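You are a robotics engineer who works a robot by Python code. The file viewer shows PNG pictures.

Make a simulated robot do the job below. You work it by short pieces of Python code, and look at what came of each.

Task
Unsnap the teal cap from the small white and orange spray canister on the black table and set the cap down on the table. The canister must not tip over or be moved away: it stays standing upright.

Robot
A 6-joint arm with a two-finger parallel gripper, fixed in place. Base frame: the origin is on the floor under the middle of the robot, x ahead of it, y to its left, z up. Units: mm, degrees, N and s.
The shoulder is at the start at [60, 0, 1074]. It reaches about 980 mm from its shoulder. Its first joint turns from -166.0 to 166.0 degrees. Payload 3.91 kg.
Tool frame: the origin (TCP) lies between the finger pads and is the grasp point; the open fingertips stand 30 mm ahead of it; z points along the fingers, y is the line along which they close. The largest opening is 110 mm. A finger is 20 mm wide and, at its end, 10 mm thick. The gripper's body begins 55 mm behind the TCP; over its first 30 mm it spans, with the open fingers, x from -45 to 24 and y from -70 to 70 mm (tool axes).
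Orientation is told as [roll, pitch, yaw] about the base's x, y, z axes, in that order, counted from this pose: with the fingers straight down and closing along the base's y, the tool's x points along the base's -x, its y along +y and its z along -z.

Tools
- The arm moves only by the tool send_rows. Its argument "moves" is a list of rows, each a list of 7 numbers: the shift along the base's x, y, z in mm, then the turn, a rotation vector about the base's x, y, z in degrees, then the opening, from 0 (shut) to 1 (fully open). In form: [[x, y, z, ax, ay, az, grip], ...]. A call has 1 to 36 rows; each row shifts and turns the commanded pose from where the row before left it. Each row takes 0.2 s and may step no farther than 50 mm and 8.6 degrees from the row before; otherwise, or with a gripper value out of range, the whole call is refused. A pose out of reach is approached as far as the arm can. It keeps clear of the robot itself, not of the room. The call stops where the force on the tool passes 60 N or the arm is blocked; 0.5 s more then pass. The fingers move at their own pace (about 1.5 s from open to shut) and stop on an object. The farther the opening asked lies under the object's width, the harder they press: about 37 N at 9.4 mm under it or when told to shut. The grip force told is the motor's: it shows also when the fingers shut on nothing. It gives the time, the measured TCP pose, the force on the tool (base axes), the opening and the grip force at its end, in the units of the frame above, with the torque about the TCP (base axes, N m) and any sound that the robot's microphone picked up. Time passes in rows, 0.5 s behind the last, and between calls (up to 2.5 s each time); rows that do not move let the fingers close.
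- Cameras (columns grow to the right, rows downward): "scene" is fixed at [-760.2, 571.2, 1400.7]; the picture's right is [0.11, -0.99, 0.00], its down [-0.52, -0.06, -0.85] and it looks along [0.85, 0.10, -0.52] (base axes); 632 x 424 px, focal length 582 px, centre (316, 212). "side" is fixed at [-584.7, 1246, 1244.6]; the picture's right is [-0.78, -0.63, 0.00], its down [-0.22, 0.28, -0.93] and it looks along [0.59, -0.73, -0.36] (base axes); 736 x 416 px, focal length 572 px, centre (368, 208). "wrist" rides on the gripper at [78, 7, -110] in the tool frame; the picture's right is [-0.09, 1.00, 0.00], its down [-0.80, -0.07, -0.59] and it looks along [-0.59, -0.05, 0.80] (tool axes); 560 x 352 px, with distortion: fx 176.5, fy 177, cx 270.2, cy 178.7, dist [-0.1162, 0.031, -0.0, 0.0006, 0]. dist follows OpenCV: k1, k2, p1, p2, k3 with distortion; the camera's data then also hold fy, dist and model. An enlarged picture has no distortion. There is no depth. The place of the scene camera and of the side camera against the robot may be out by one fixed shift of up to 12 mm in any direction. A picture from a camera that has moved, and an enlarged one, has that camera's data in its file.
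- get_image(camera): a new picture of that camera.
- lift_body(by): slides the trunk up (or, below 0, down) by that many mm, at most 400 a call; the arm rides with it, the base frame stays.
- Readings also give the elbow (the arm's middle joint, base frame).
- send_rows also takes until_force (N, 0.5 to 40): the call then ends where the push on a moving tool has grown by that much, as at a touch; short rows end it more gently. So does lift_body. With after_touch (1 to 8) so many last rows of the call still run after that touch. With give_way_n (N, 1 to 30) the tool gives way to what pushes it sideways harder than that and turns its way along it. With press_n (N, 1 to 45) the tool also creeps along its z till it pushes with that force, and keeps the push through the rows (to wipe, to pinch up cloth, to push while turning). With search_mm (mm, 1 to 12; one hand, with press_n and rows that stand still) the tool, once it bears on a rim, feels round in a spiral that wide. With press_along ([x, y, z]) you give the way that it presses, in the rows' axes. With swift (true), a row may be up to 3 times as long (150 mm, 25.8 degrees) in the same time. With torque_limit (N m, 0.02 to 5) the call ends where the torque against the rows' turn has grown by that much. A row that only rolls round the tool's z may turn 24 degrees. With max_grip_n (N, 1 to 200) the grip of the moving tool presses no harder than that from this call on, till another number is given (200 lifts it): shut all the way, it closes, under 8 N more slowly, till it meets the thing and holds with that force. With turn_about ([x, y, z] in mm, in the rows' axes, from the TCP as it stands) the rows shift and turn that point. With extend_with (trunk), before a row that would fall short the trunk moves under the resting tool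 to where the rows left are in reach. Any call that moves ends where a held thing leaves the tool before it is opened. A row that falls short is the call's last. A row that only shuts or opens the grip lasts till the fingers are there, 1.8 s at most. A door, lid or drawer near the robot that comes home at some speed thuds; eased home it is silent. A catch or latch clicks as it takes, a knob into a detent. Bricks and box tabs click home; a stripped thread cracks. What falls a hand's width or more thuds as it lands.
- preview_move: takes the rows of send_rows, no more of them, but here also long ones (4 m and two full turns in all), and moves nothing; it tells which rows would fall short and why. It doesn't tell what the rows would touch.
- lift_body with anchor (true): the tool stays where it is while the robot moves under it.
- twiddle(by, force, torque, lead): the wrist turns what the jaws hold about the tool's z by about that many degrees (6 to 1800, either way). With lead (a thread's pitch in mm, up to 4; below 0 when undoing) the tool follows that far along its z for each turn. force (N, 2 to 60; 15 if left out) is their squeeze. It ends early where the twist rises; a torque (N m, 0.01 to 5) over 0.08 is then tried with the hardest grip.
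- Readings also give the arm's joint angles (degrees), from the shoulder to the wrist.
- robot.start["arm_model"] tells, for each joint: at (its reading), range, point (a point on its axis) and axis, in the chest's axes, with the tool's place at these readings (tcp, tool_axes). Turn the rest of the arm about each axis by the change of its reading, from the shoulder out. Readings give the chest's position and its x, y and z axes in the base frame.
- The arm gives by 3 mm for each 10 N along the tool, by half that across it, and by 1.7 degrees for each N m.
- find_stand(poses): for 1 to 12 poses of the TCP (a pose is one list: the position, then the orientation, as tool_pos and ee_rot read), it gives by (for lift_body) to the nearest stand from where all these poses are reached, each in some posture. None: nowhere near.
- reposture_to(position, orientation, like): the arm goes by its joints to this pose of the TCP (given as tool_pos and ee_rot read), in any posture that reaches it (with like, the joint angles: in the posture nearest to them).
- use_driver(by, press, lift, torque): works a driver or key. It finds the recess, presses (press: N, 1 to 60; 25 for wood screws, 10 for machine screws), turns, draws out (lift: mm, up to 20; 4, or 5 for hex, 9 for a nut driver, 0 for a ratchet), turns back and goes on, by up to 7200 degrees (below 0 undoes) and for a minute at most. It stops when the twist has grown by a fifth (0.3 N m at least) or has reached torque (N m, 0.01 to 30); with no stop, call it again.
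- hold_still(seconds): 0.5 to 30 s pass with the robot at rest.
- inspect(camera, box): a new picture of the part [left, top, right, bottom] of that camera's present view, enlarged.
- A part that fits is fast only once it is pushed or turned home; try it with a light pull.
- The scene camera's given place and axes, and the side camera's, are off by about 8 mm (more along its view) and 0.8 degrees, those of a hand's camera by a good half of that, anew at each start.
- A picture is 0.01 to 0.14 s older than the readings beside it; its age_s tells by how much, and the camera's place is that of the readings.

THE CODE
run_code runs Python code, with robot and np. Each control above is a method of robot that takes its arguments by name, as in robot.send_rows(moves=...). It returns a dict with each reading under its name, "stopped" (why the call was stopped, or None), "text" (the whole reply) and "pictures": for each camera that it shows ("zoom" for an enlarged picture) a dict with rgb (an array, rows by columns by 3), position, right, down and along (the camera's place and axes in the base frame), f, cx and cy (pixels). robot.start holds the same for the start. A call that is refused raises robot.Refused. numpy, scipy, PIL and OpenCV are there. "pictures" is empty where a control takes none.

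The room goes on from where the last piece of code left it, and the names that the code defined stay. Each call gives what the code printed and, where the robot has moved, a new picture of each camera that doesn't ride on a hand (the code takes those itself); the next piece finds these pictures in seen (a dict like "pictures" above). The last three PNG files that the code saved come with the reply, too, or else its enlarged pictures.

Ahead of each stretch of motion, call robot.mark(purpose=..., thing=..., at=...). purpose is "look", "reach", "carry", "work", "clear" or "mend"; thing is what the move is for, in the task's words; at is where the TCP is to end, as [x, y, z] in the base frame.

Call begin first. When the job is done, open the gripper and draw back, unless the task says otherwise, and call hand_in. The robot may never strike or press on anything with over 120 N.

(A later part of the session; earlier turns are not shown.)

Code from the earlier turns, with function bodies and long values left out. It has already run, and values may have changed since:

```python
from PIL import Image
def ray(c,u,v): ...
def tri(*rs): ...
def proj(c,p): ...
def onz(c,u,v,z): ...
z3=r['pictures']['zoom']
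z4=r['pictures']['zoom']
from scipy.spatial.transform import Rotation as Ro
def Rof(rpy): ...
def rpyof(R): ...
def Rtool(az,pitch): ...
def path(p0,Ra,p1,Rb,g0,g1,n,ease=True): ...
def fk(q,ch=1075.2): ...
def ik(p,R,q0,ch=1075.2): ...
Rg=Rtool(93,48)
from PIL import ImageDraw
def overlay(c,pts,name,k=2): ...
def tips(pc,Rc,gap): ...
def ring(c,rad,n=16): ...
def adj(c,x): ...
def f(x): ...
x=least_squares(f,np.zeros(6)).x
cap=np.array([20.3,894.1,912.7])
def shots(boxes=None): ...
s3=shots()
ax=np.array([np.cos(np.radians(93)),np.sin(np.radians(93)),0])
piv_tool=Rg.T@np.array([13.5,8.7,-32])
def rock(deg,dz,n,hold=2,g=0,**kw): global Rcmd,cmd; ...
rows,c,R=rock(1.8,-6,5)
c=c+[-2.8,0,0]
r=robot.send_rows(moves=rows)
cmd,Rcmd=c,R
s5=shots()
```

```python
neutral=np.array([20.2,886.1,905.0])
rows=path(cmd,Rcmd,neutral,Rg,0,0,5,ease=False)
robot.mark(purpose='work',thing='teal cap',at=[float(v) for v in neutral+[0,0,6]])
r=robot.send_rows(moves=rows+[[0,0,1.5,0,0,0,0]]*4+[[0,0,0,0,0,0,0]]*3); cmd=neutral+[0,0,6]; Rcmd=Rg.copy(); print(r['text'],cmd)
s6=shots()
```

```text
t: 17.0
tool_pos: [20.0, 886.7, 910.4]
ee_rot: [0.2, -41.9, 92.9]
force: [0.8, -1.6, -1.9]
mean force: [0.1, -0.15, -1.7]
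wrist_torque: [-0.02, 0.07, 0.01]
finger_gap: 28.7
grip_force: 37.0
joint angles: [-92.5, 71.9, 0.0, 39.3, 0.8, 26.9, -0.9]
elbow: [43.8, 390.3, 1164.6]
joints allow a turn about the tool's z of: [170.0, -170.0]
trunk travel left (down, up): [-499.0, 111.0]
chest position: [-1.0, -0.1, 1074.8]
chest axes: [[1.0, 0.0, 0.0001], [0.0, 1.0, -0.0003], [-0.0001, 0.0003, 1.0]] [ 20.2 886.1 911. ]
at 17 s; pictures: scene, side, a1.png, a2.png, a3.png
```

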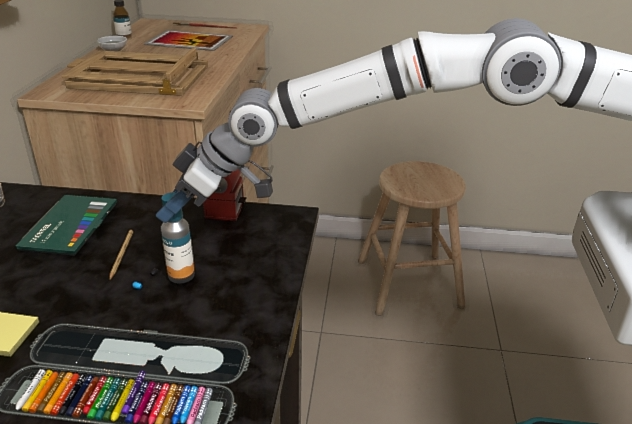

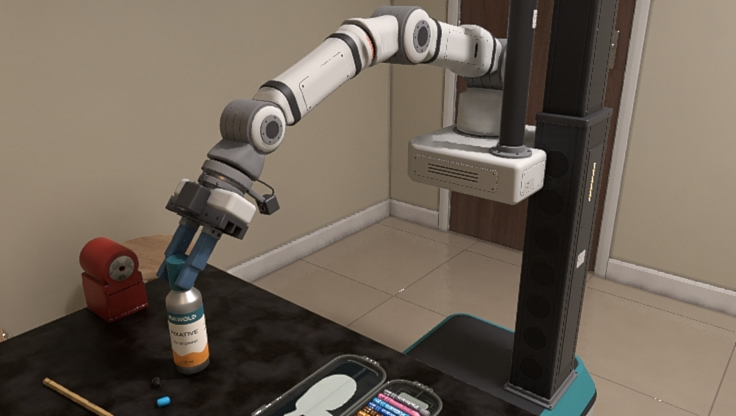

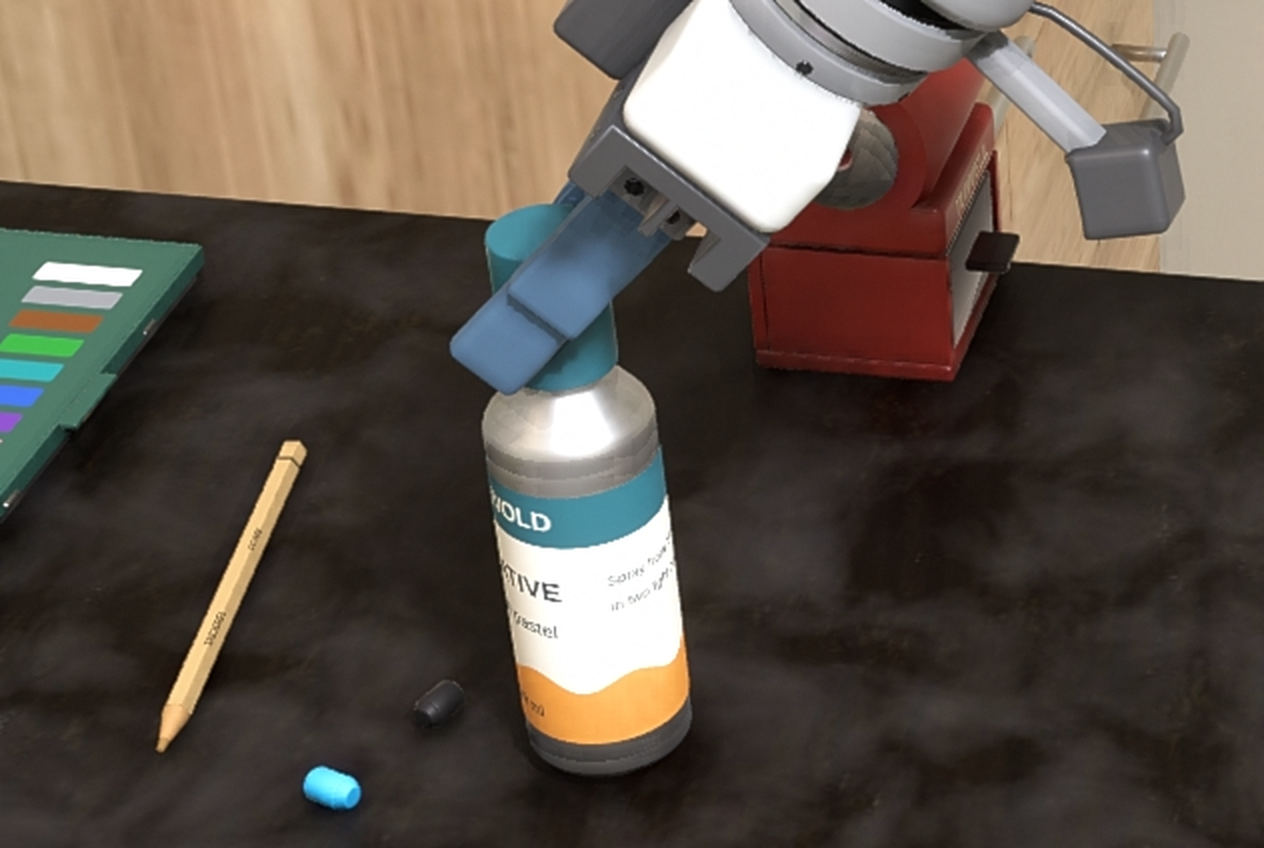

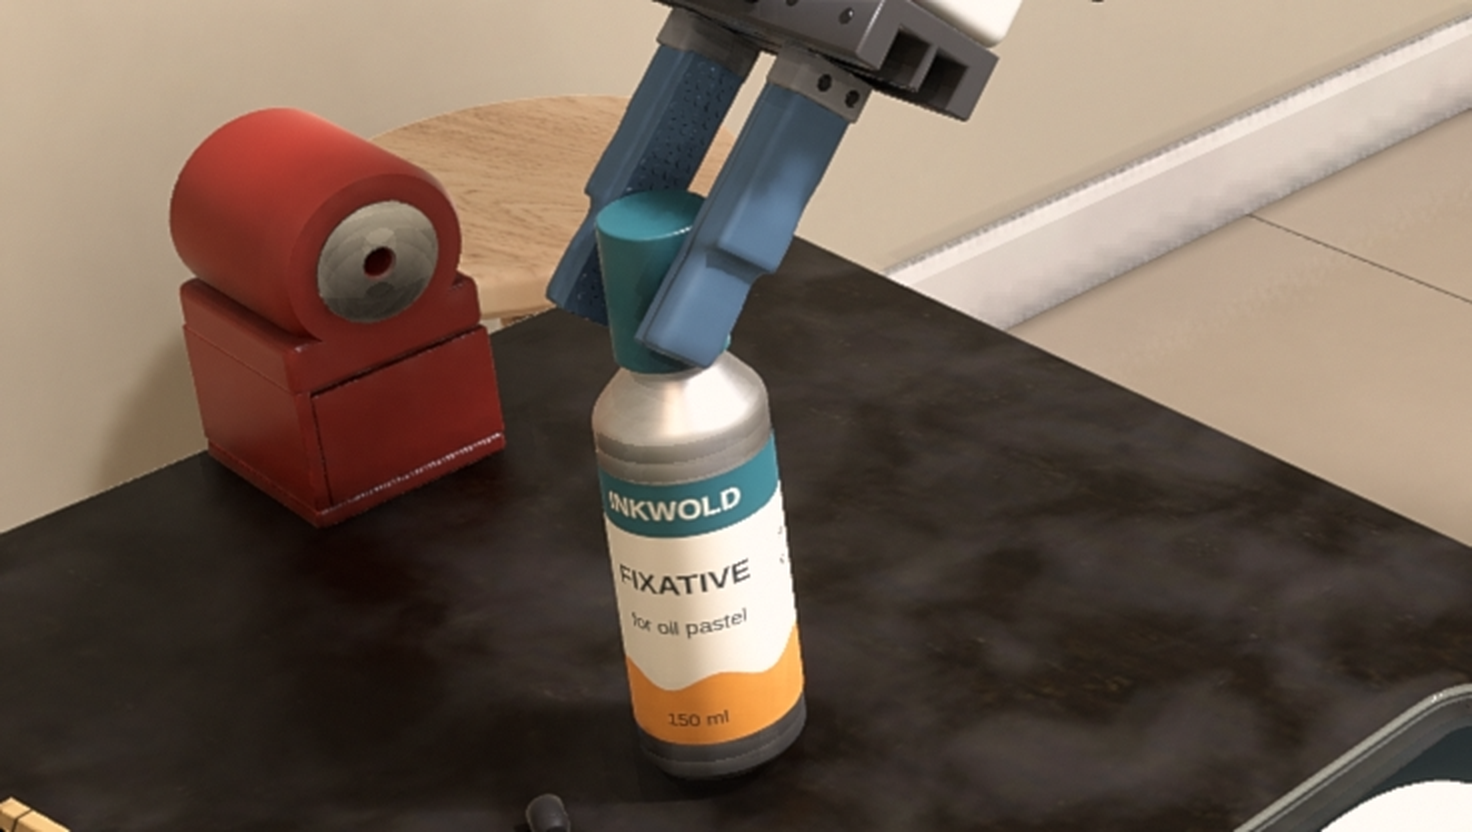

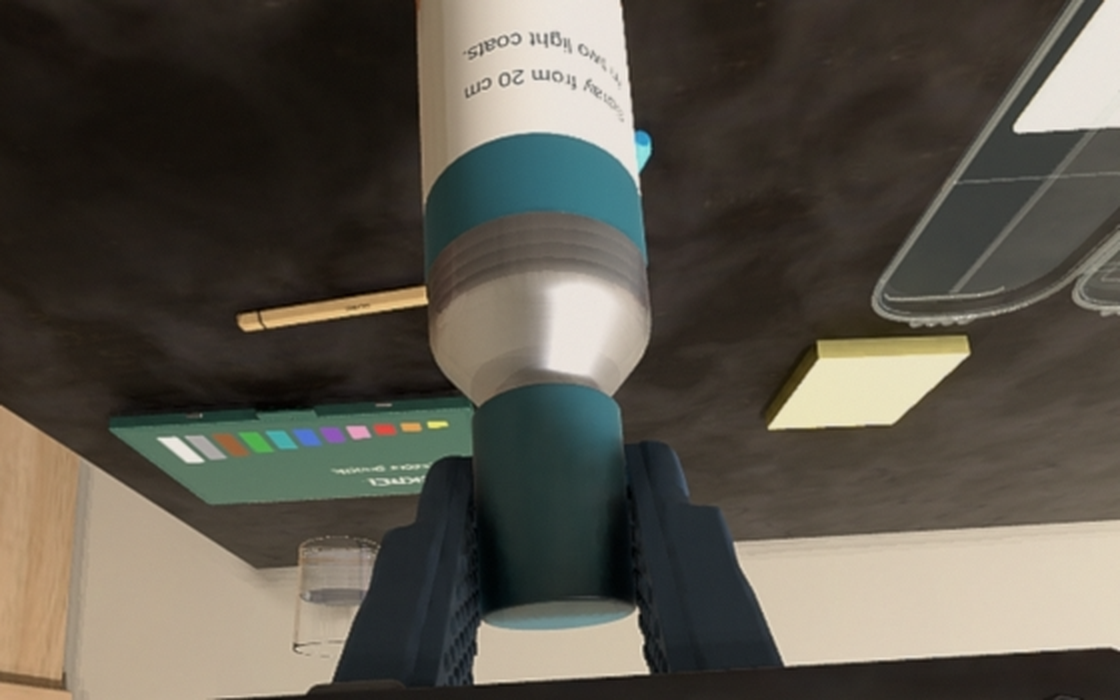

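```python
n1=robot.inspect(camera='wrist',box=[240,95,305,150])['pictures']['zoom']
n2=robot.inspect(camera='side',box=[160,270,210,315])['pictures']['zoom']
overlay(n1,[],'n1.png'); overlay(n2,[],'n2.png')
A=np.array(Image.fromarray(s3[2]['rgb']).convert('L')).astype(float); B=np.array(Image.fromarray(s5[2]['rgb']).convert('L')).astype(float)
im=np.dstack([A,B,B])[:, 190:350]; im=(255*(im/255)**0.6).astype('uint8')
Image.fromarray(im).resize((640,1408),Image.LANCZOS).save('cmp.png')
```

```text
at 17 s; pictures: n1.png, n2.png, cmp.png
```

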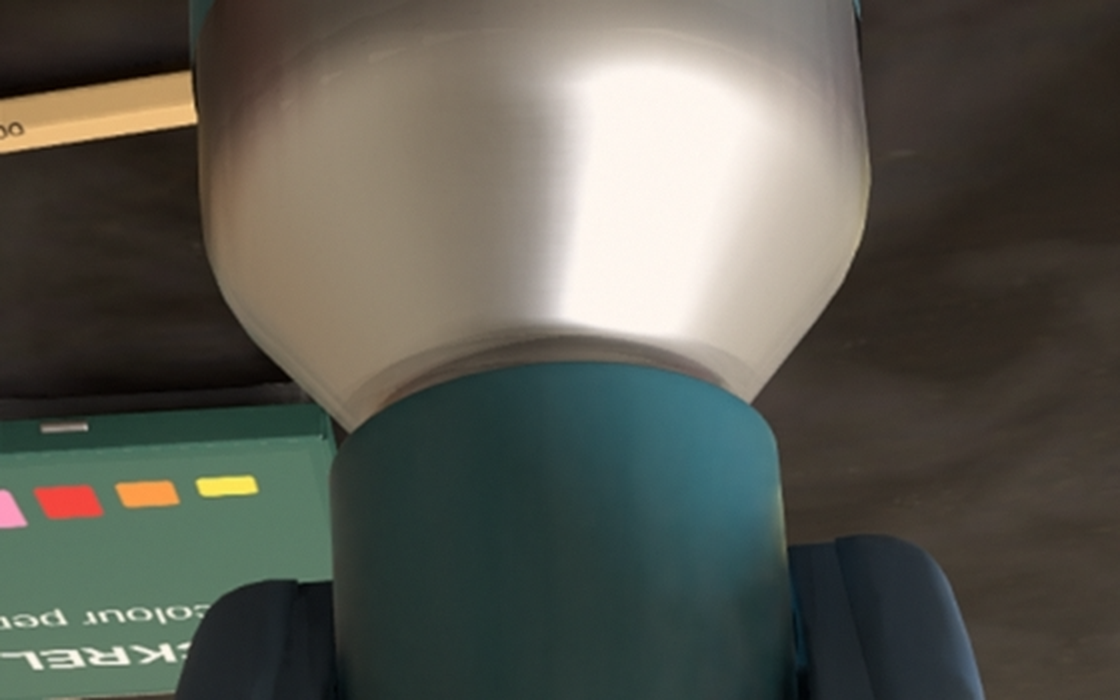

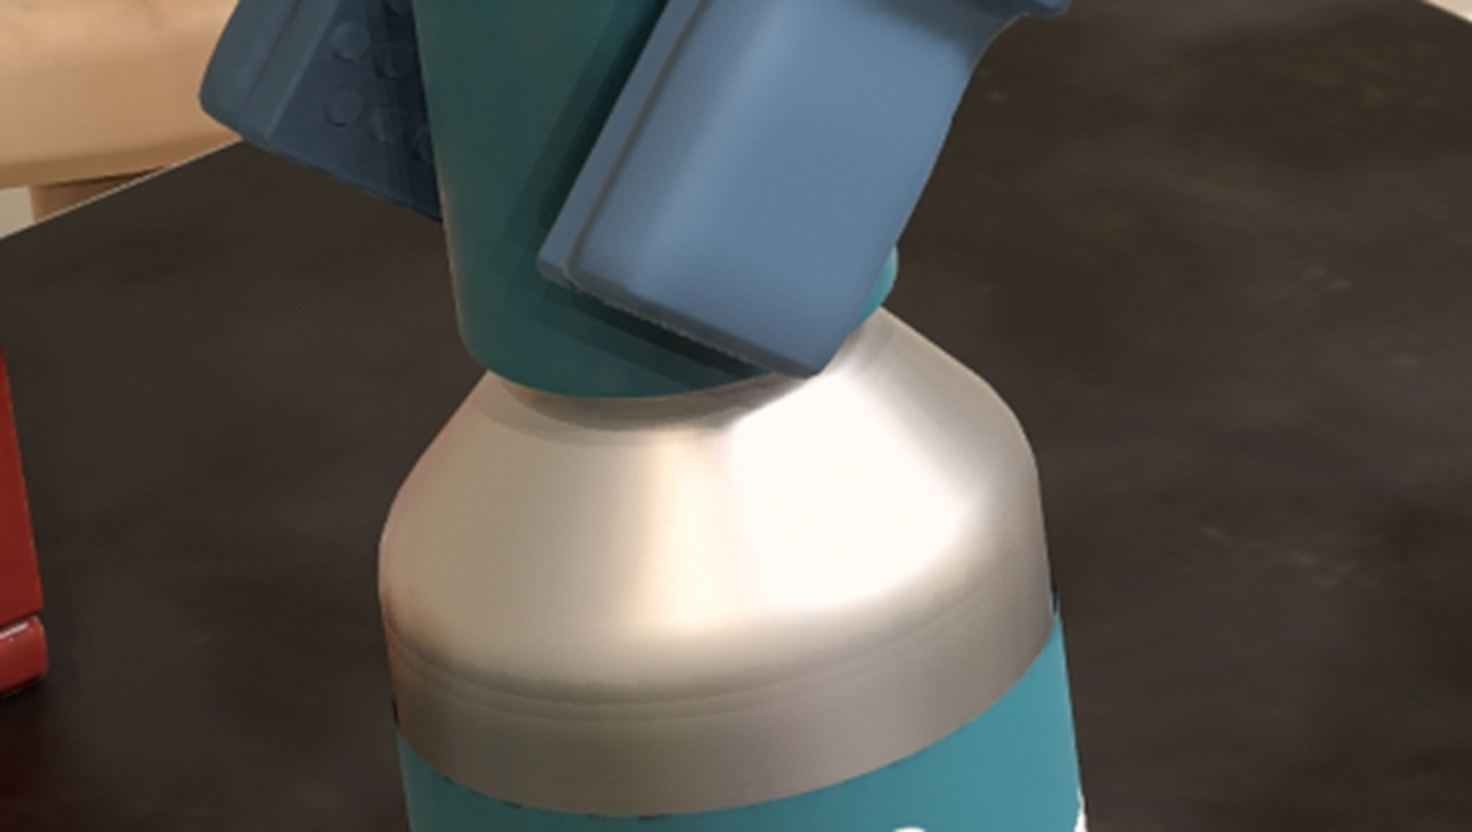

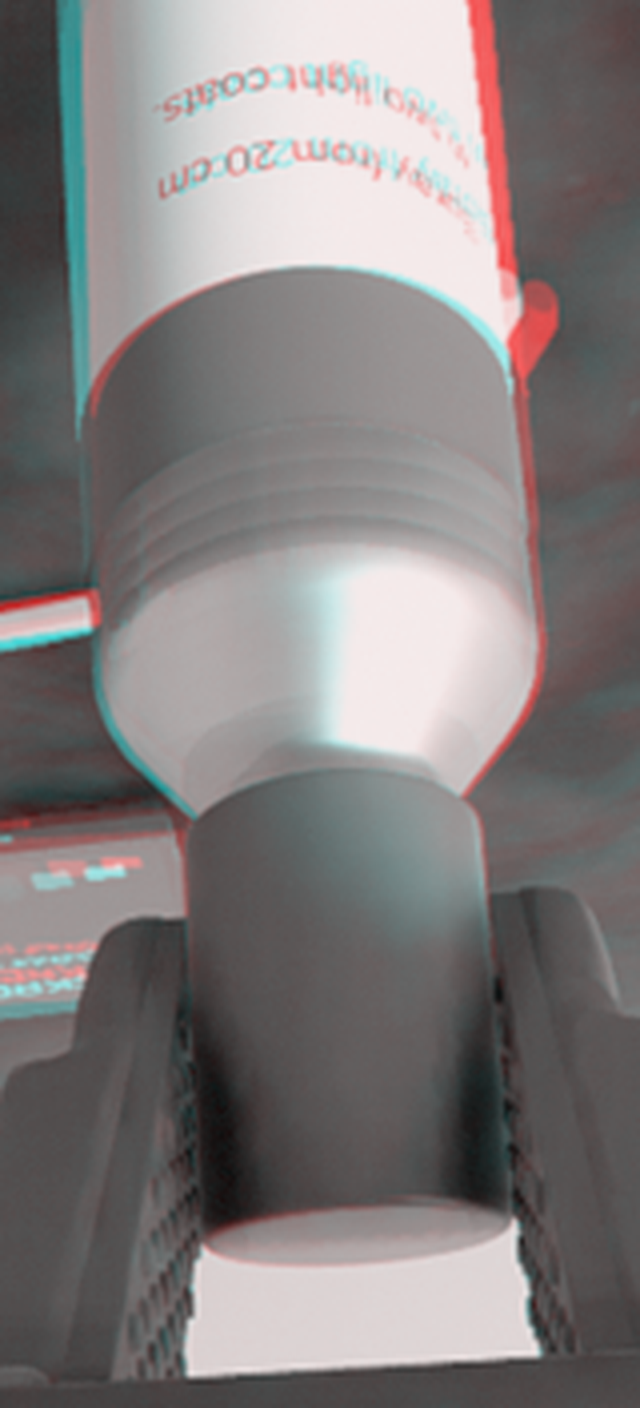

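```python
def sil(c,axis_top,prof,name,k=2):
    im=Image.fromarray(c['rgb']).resize((c['rgb'].shape[1]*k,c['rgb'].shape[0]*k),Image.LANCZOS); d=ImageDraw.Draw(im)
    for rad,dz in prof:
        for p in ring(np.array(axis_top)+[0,0,dz],rad,48):
            u,v=proj(c,p)*k; d.ellipse([u-1,v-1,u+1,v+1],fill='red')
    im.save(name)
o,d=ray(z4,343,56); T4=o+d*np.linalg.norm(cap-o)
o,d=ray(z3,307,69); T3=o+d*np.linalg.norm(cap-o)
prof=[(15.0,0),(15.2,-38),(13.5,-41),(21.5,-52),(22.4,-56)]
sil(z4,T4,prof,'p4.png'); sil(z3,T3,prof,'p3.png')
# wrist view of the held can
pc=np.array(r['tool_pos']); Rc=Rof(r['ee_rot'])
off_tool=Rof([0.3,-41.9,92.8]).T@x[:3]
wv=dict(s6[2]); wv['position']=wv['position']+Rc@off_tool
Tw=pc+np.array([-0.4,8,6.2])
im=Image.fromarray(wv['rgb']).resize((1120,704),Image.LANCZOS); dd=ImageDraw.Draw(im)
for rad,dz in prof:
    for p in ring(Tw+[0,0,dz],rad,48):
        u,v=proj(wv,p)*2; dd.ellipse([u-1,v-1,u+1,v+1],fill='red')
for p in tips(pc,Rc,28.7):
    u,v=proj(wv,p)*2; dd.ellipse([u-2,v-2,u+2,v+2],fill='yellow')
im.save('pw.png')
```

```text
at 17 s; pictures: p4.png, p3.png, pw.png
```

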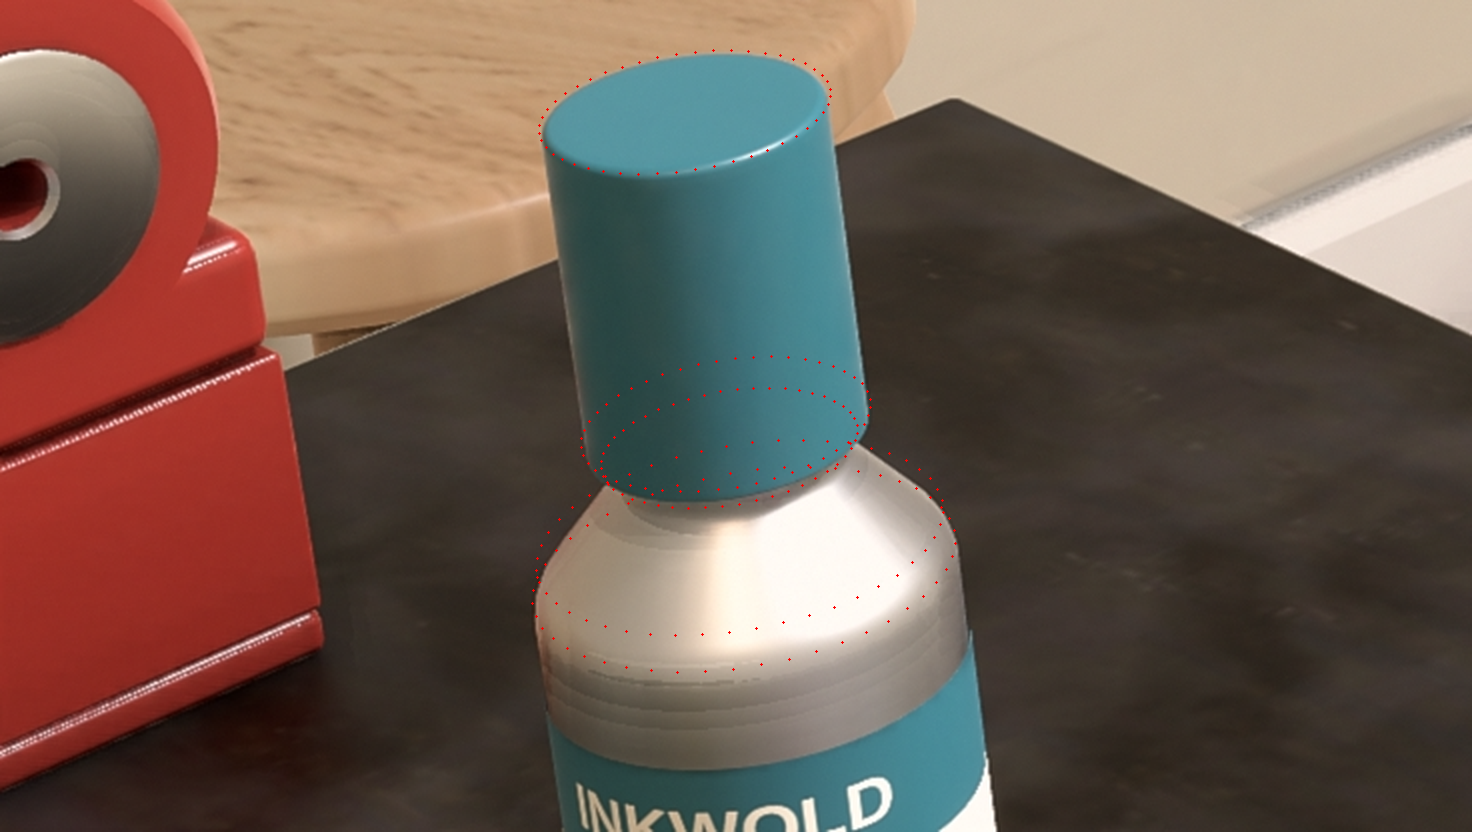

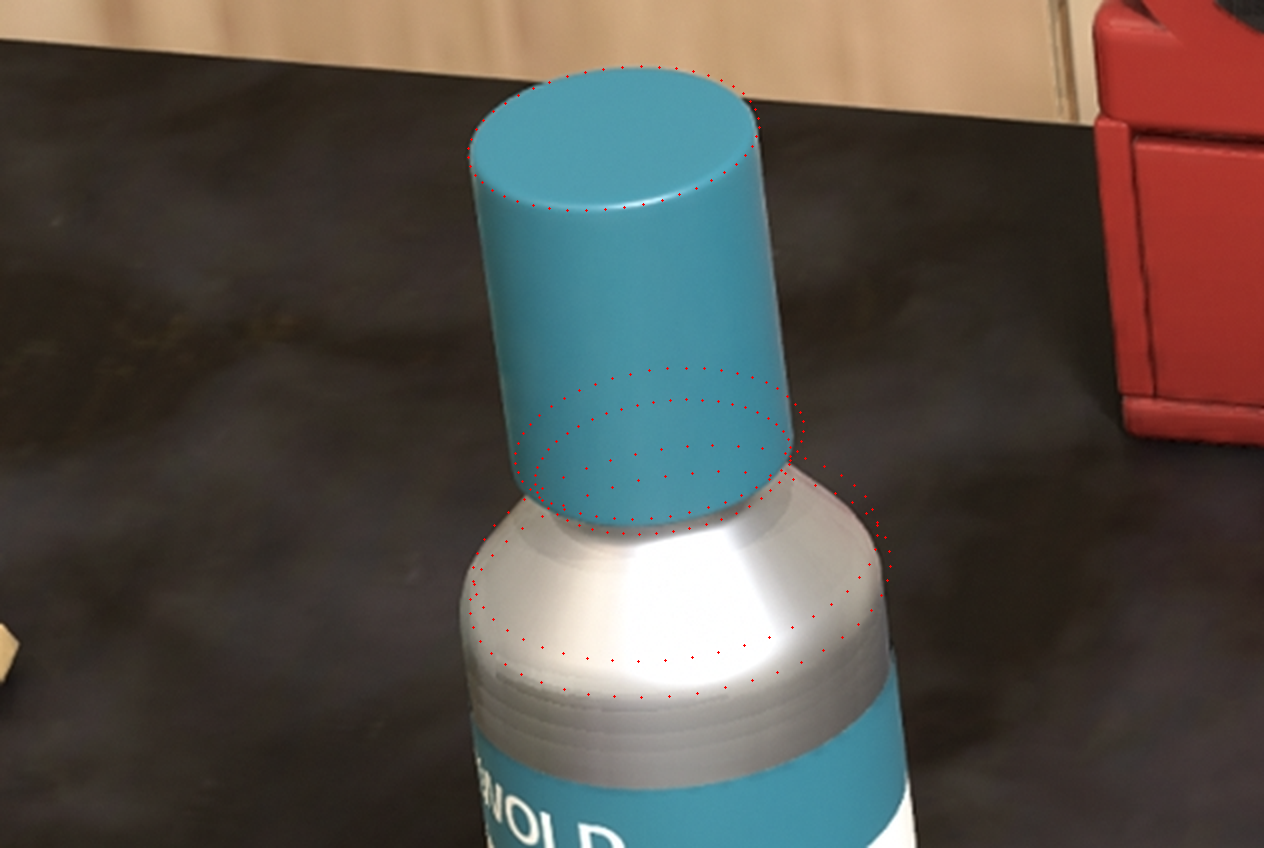

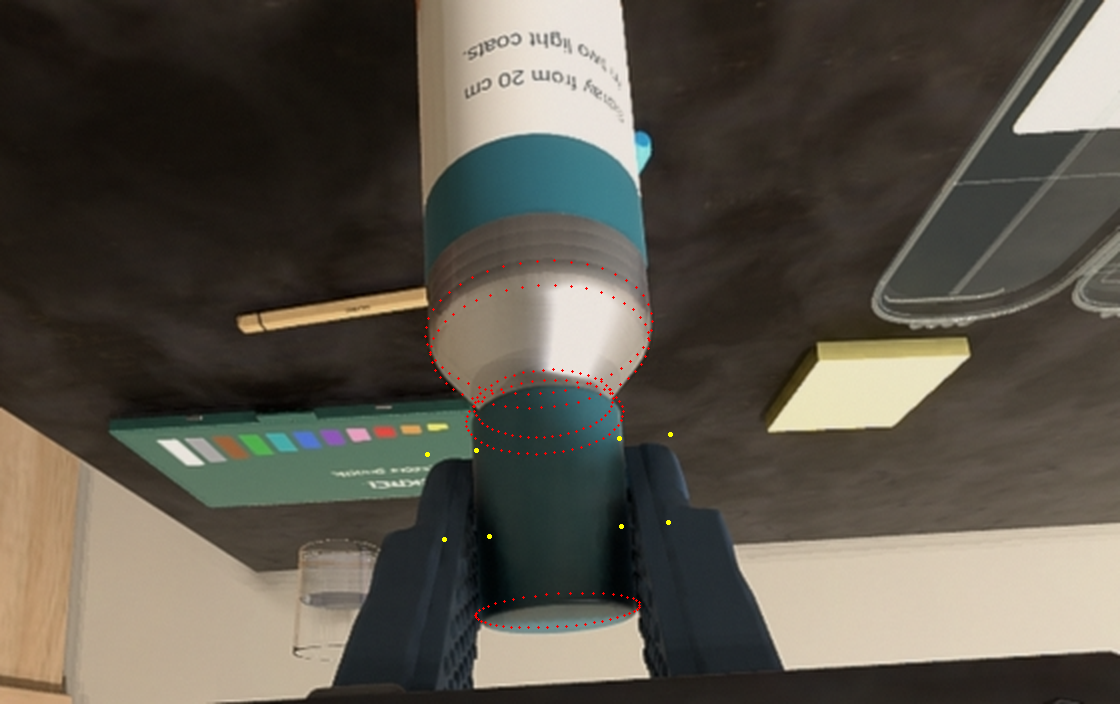

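```python
go=35/110
robot.mark(purpose='work',thing='teal cap',at=[20.5,880.0,893.0])
rows=[[0,0,-2.2,0,0,0,0]]*2+[[0,0,0,0,0,0,go]]+[[0,0,0,0,0,0,go]]
r=robot.send_rows(moves=rows); cmd=cmd+[0,0,-4.4]; print(r['text'])
rows=[[0.1,-2,-2,0,0,0,go]]*3+[[0,0,-1.5,0,0,0,go]]*10
r=robot.send_rows(moves=rows,until_force=4); print(r['text'])
s7=shots()
```

```text
t: 18.1
tool_pos: [20.1, 888.3, 906.9]
ee_rot: [0.2, -41.9, 92.9]
force: [0.1, 0.2, -0.2]
mean force: [-0.04, 0.42, -0.29]
wrist_torque: [0.01, -0.04, 0.01]
finger_gap: 34.9
grip_force: 0.2
joint angles: [-92.5, 72.5, 0.0, 38.7, 0.8, 26.8, -0.9]
elbow: [41.5, 392.7, 1161.1]
joints allow a turn about the tool's z of: [170.0, -170.0]
trunk travel left (down, up): [-499.0, 111.0]
chest position: [-1.0, -0.2, 1074.8]
chest axes: [[1.0, 0.0, 0.0001], [0.0, 1.0, -0.0001], [-0.0001, 0.0001, 1.0]]
t: 20.9
tool_pos: [20.9, 880.7, 893.4]
ee_rot: [0.2, -42.0, 92.8]
force: [0.3, 0.4, 1.0]
wrist_torque: [0.04, 0.01, 0.01]
finger_gap: 35.0
grip_force: 0.9
joint angles: [-92.5, 71.8, 0.0, 42.4, 0.9, 23.9, -1.1]
elbow: [41.3, 388.2, 1162.3]
joints allow a turn about the tool's z of: [170.0, -170.0]
trunk travel left (down, up): [-499.0, 111.0]
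chest position: [-1.0, -0.3, 1074.8]
chest axes: [[1.0, 0.0, 0.0], [0.0, 1.0, -0.0001], [0.0, 0.0001, 1.0]]
stopped in row 11: the force on the tool changed by as much as was asked; the commanded pose now lies on the row's line, as far along as the tool got
at 21 s; pictures: scene, side, a1.png, a2.png, a3.png
```

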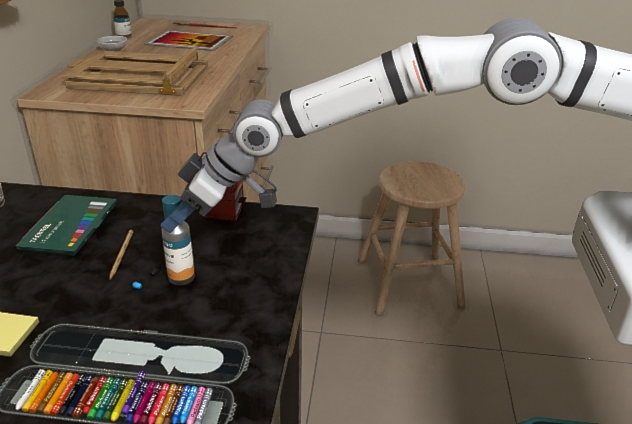

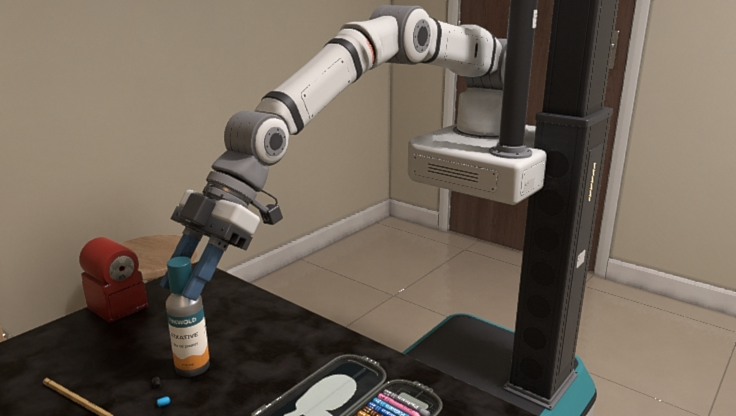

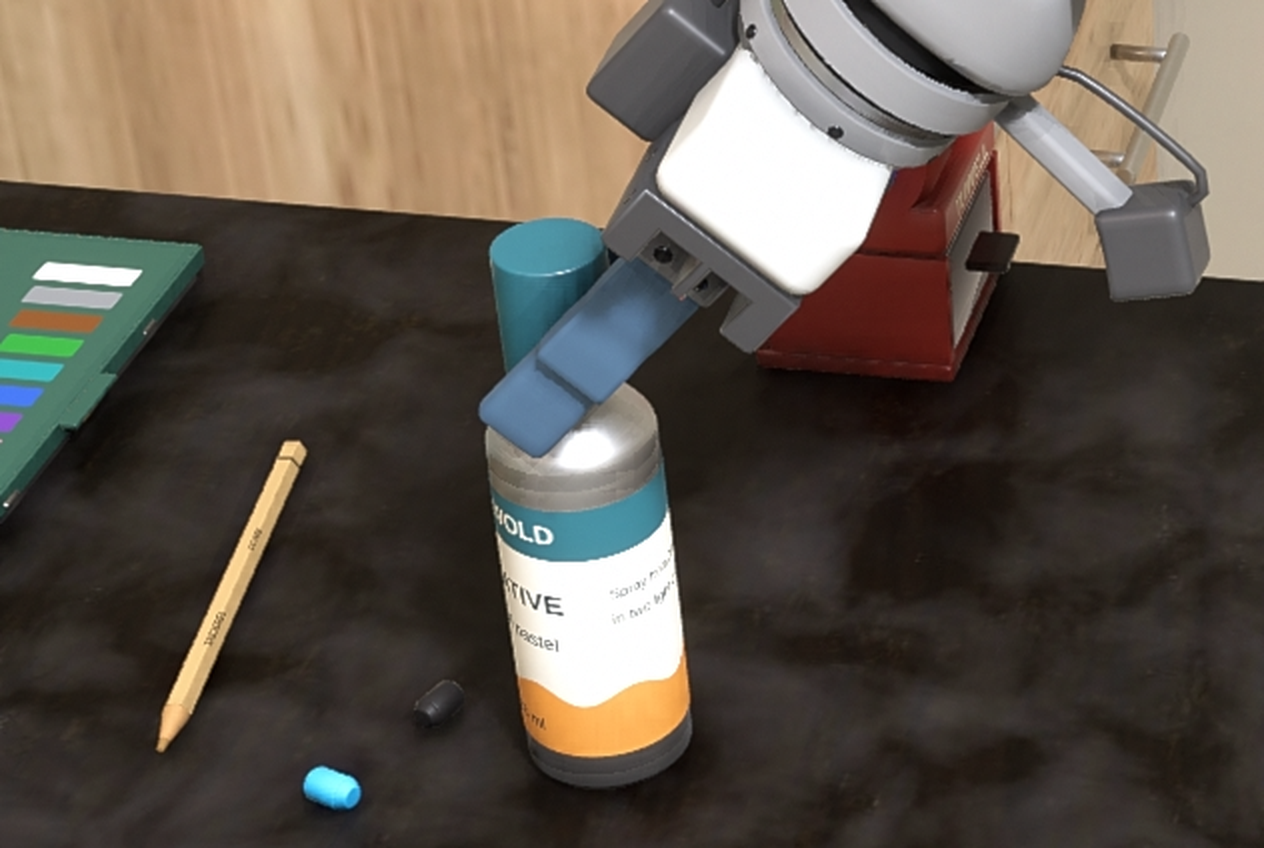

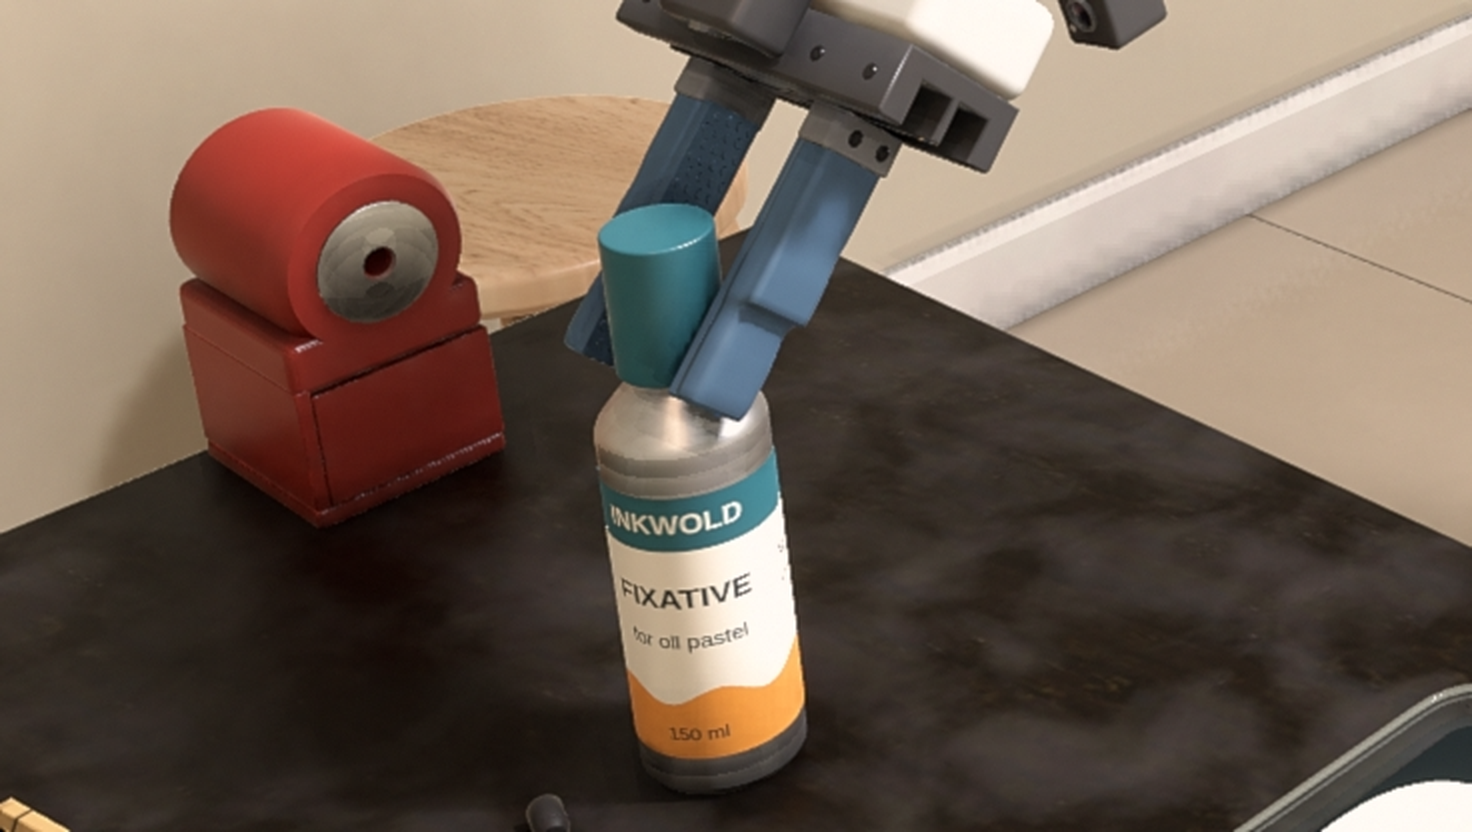

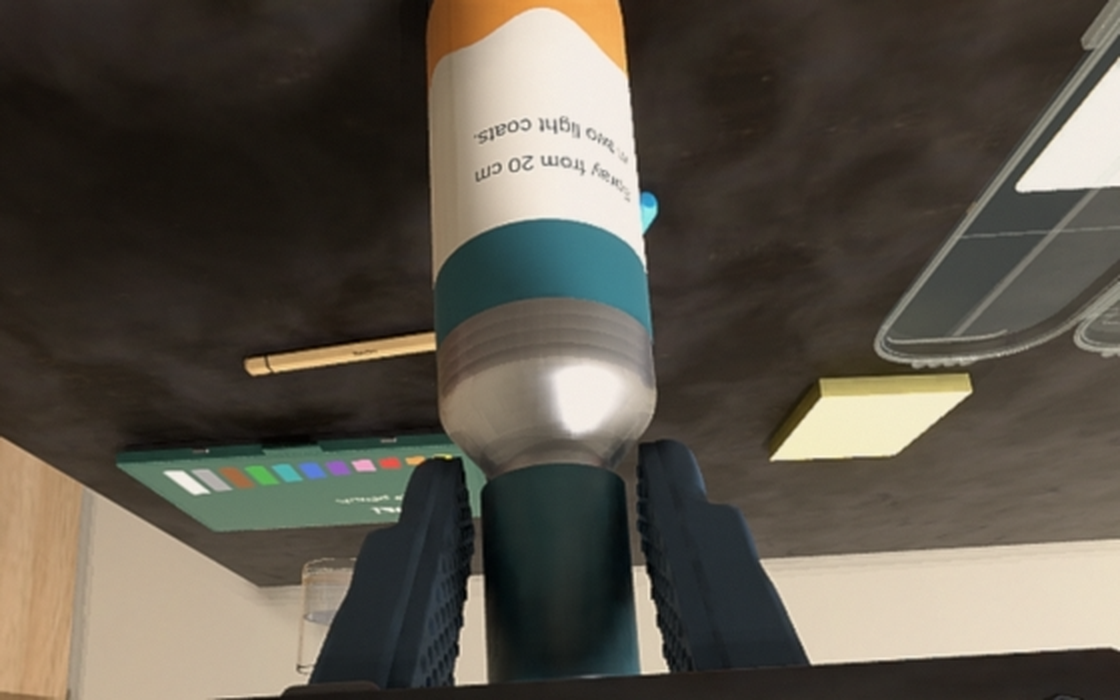

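```python
ex=np.array([np.sin(np.radians(93)),-np.cos(np.radians(93)),0])
base=np.array([20.5,880.1,893.0]); cmd=base.copy(); Rcmd=Rg.copy()
def goto(states,g,hold=2,**kw):
    global cmd,Rcmd
    rows=[]
    for (dx,dz,th,n) in states:
        p=base+ex*dx+[0,0,dz]; R=Ro.from_rotvec(ax*th,degrees=True).as_matrix()@Rg
        rows+=path(cmd,Rcmd,p,R,g,g,n,ease=False); cmd,Rcmd=p,R
    robot.mark(purpose='work',thing='teal cap',at=[float(v) for v in cmd])
    r=robot.send_rows(moves=rows+[[0,0,0,0,0,0,g]]*hold,**kw)
    th=Ro.from_matrix(Rof(r['ee_rot'])@Rg.T).as_rotvec(degrees=True)@ax
    print(r['text']); print('rel',(np.array(r['tool_pos'])-base).round(1),'theta',round(th,1))
    return r
def shots():
    a1=robot.inspect(camera='scene',box=[130,160,240,295])['pictures']['zoom']
    a2=robot.inspect(camera='side',box=[130,235,260,385])['pictures']['zoom']
    a3=robot.inspect(camera='wrist',box=[225,100,325,200])['pictures']['zoom']
    for c,n in((a1,'a1'),(a2,'a2'),(a3,'a3')): overlay(c,[],n+'.png')
    return a1,a2,a3
r=goto([(0,-5,0,3),(2.3,-6.5,4.8,4)],go)
s8=shots()
```

```text
t: 22.7
tool_pos: [23.4, 880.8, 891.9]
ee_rot: [5.6, -42.3, 88.8]
force: [1.1, 0.9, 8.7]
mean force: [0.86, 0.99, 8.78]
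wrist_torque: [0.13, -0.14, -0.02]
finger_gap: 35.9
grip_force: 5.1
joint angles: [-91.5, 71.8, 0.0, 42.9, 10.1, 23.1, -7.5]
elbow: [51.0, 392.5, 1162.4]
joints allow a turn about the tool's z of: [180.0, -160.0]
trunk travel left (down, up): [-499.0, 111.0]
chest position: [-0.1, -0.6, 1074.8]
chest axes: [[1.0, 0.0, 0.0], [0.0, 1.0, 0.0007], [0.0, -0.0007, 1.0]]
rel [ 2.9  0.7 -1.1] theta 4.1
at 23 s; pictures: scene, side, a1.png, a2.png, a3.png
```

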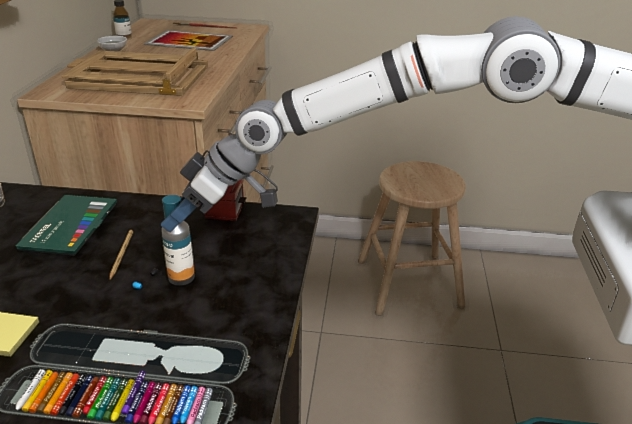

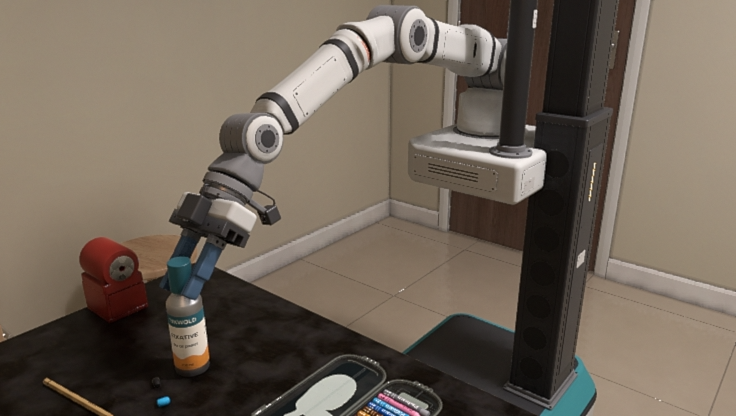

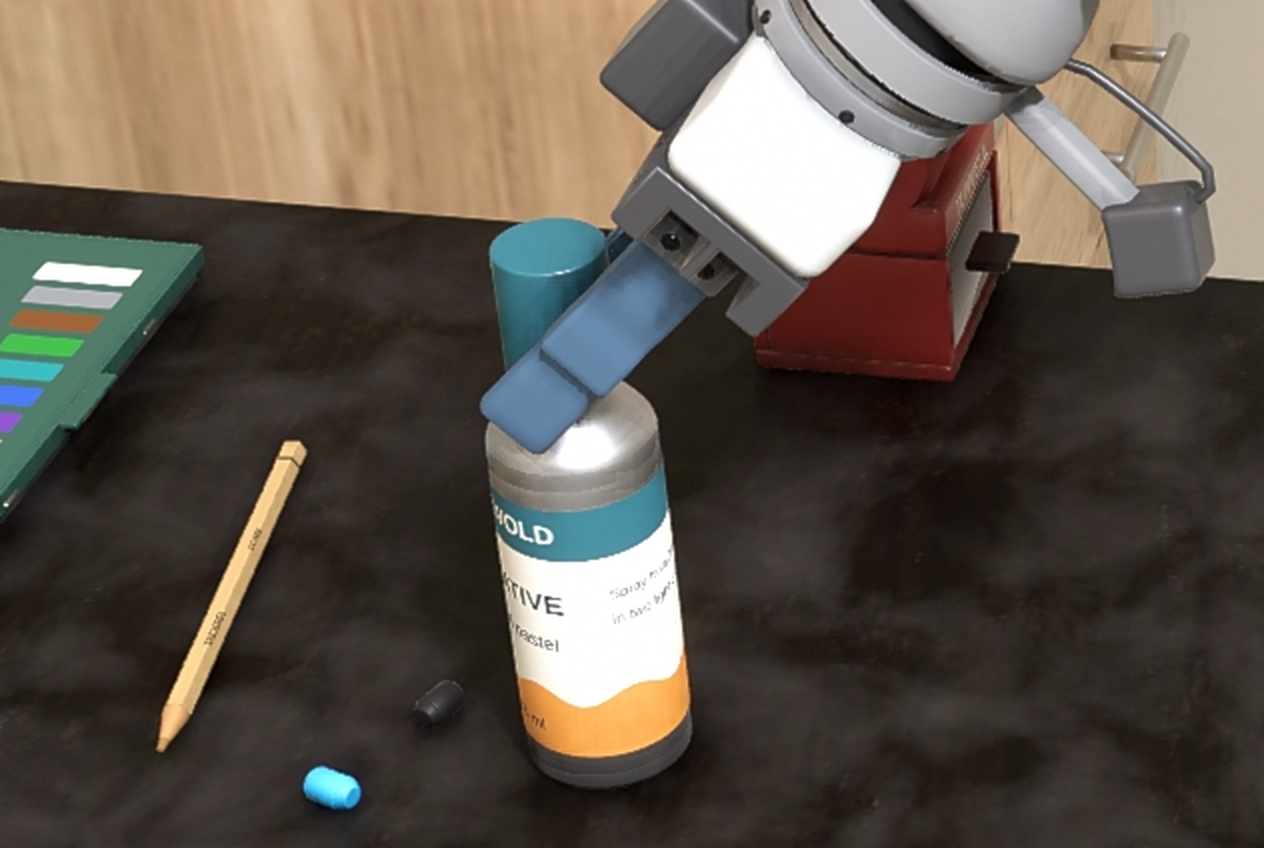

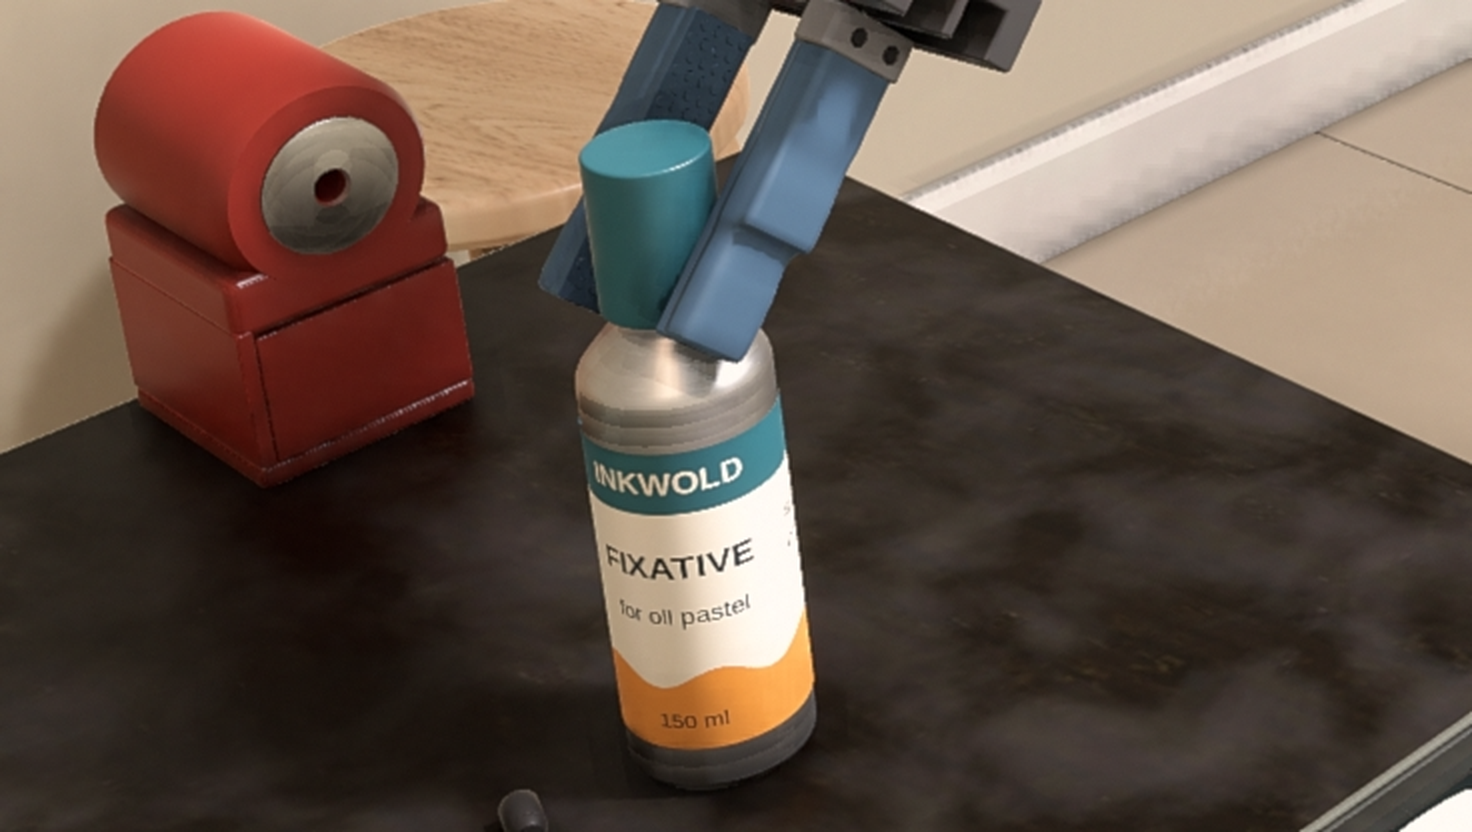

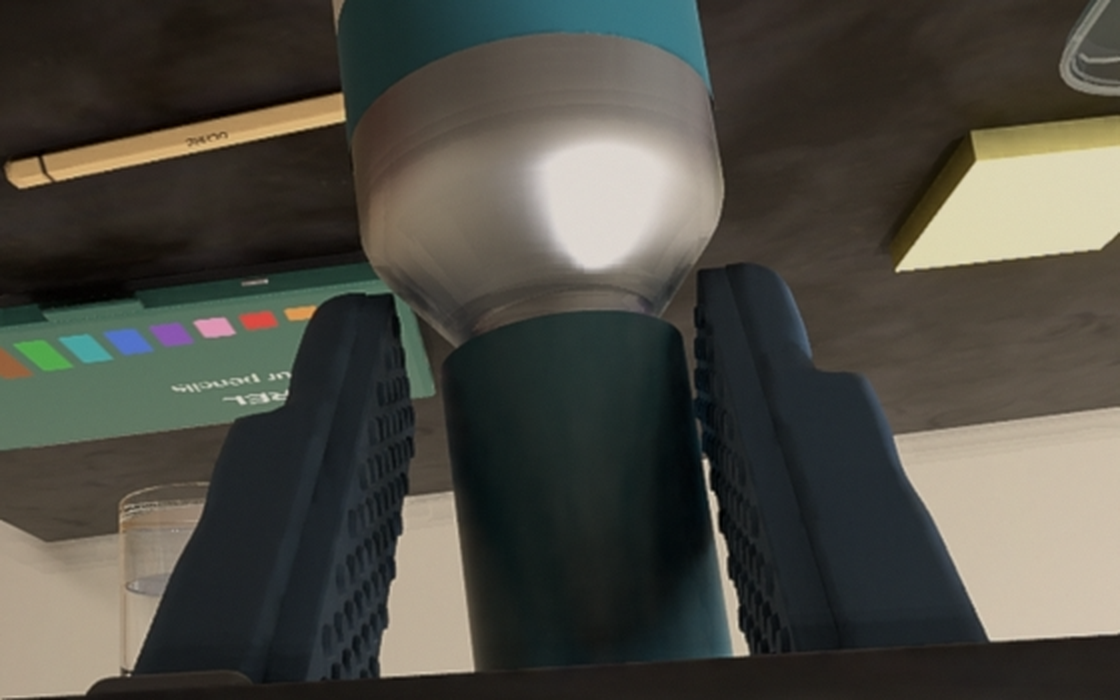

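```python
r=goto([(0.4,-18,7.5,6),(-0.6,-18.3,11,5)],0,max_grip_n=22)
s9=shots()
```

```text
t: 25.5
tool_pos: [25.8, 880.6, 893.0]
ee_rot: [12.7, -42.9, 84.3]
force: [8.4, -3.1, 25.0]
mean force: [8.08, -2.79, 25.33]
wrist_torque: [0.26, -1.03, -0.2]
finger_gap: 35.5
grip_force: 20.0
joint angles: [-90.3, 72.2, 0.0, 42.9, 22.3, 22.9, -16.3]
elbow: [56.3, 390.9, 1161.0]
joints allow a turn about the tool's z of: [190.0, -150.0]
trunk travel left (down, up): [-499.0, 111.0]
chest position: [0.9, -2.3, 1074.3]
chest axes: [[1.0, 0.0, -0.0006], [0.0, 1.0, 0.0026], [0.0006, -0.0026, 1.0]]
heard: pop
rel [5.3 0.5 0. ] theta 9.3
at 26 s; pictures: scene, side, a1.png, a2.png, a3.png
```

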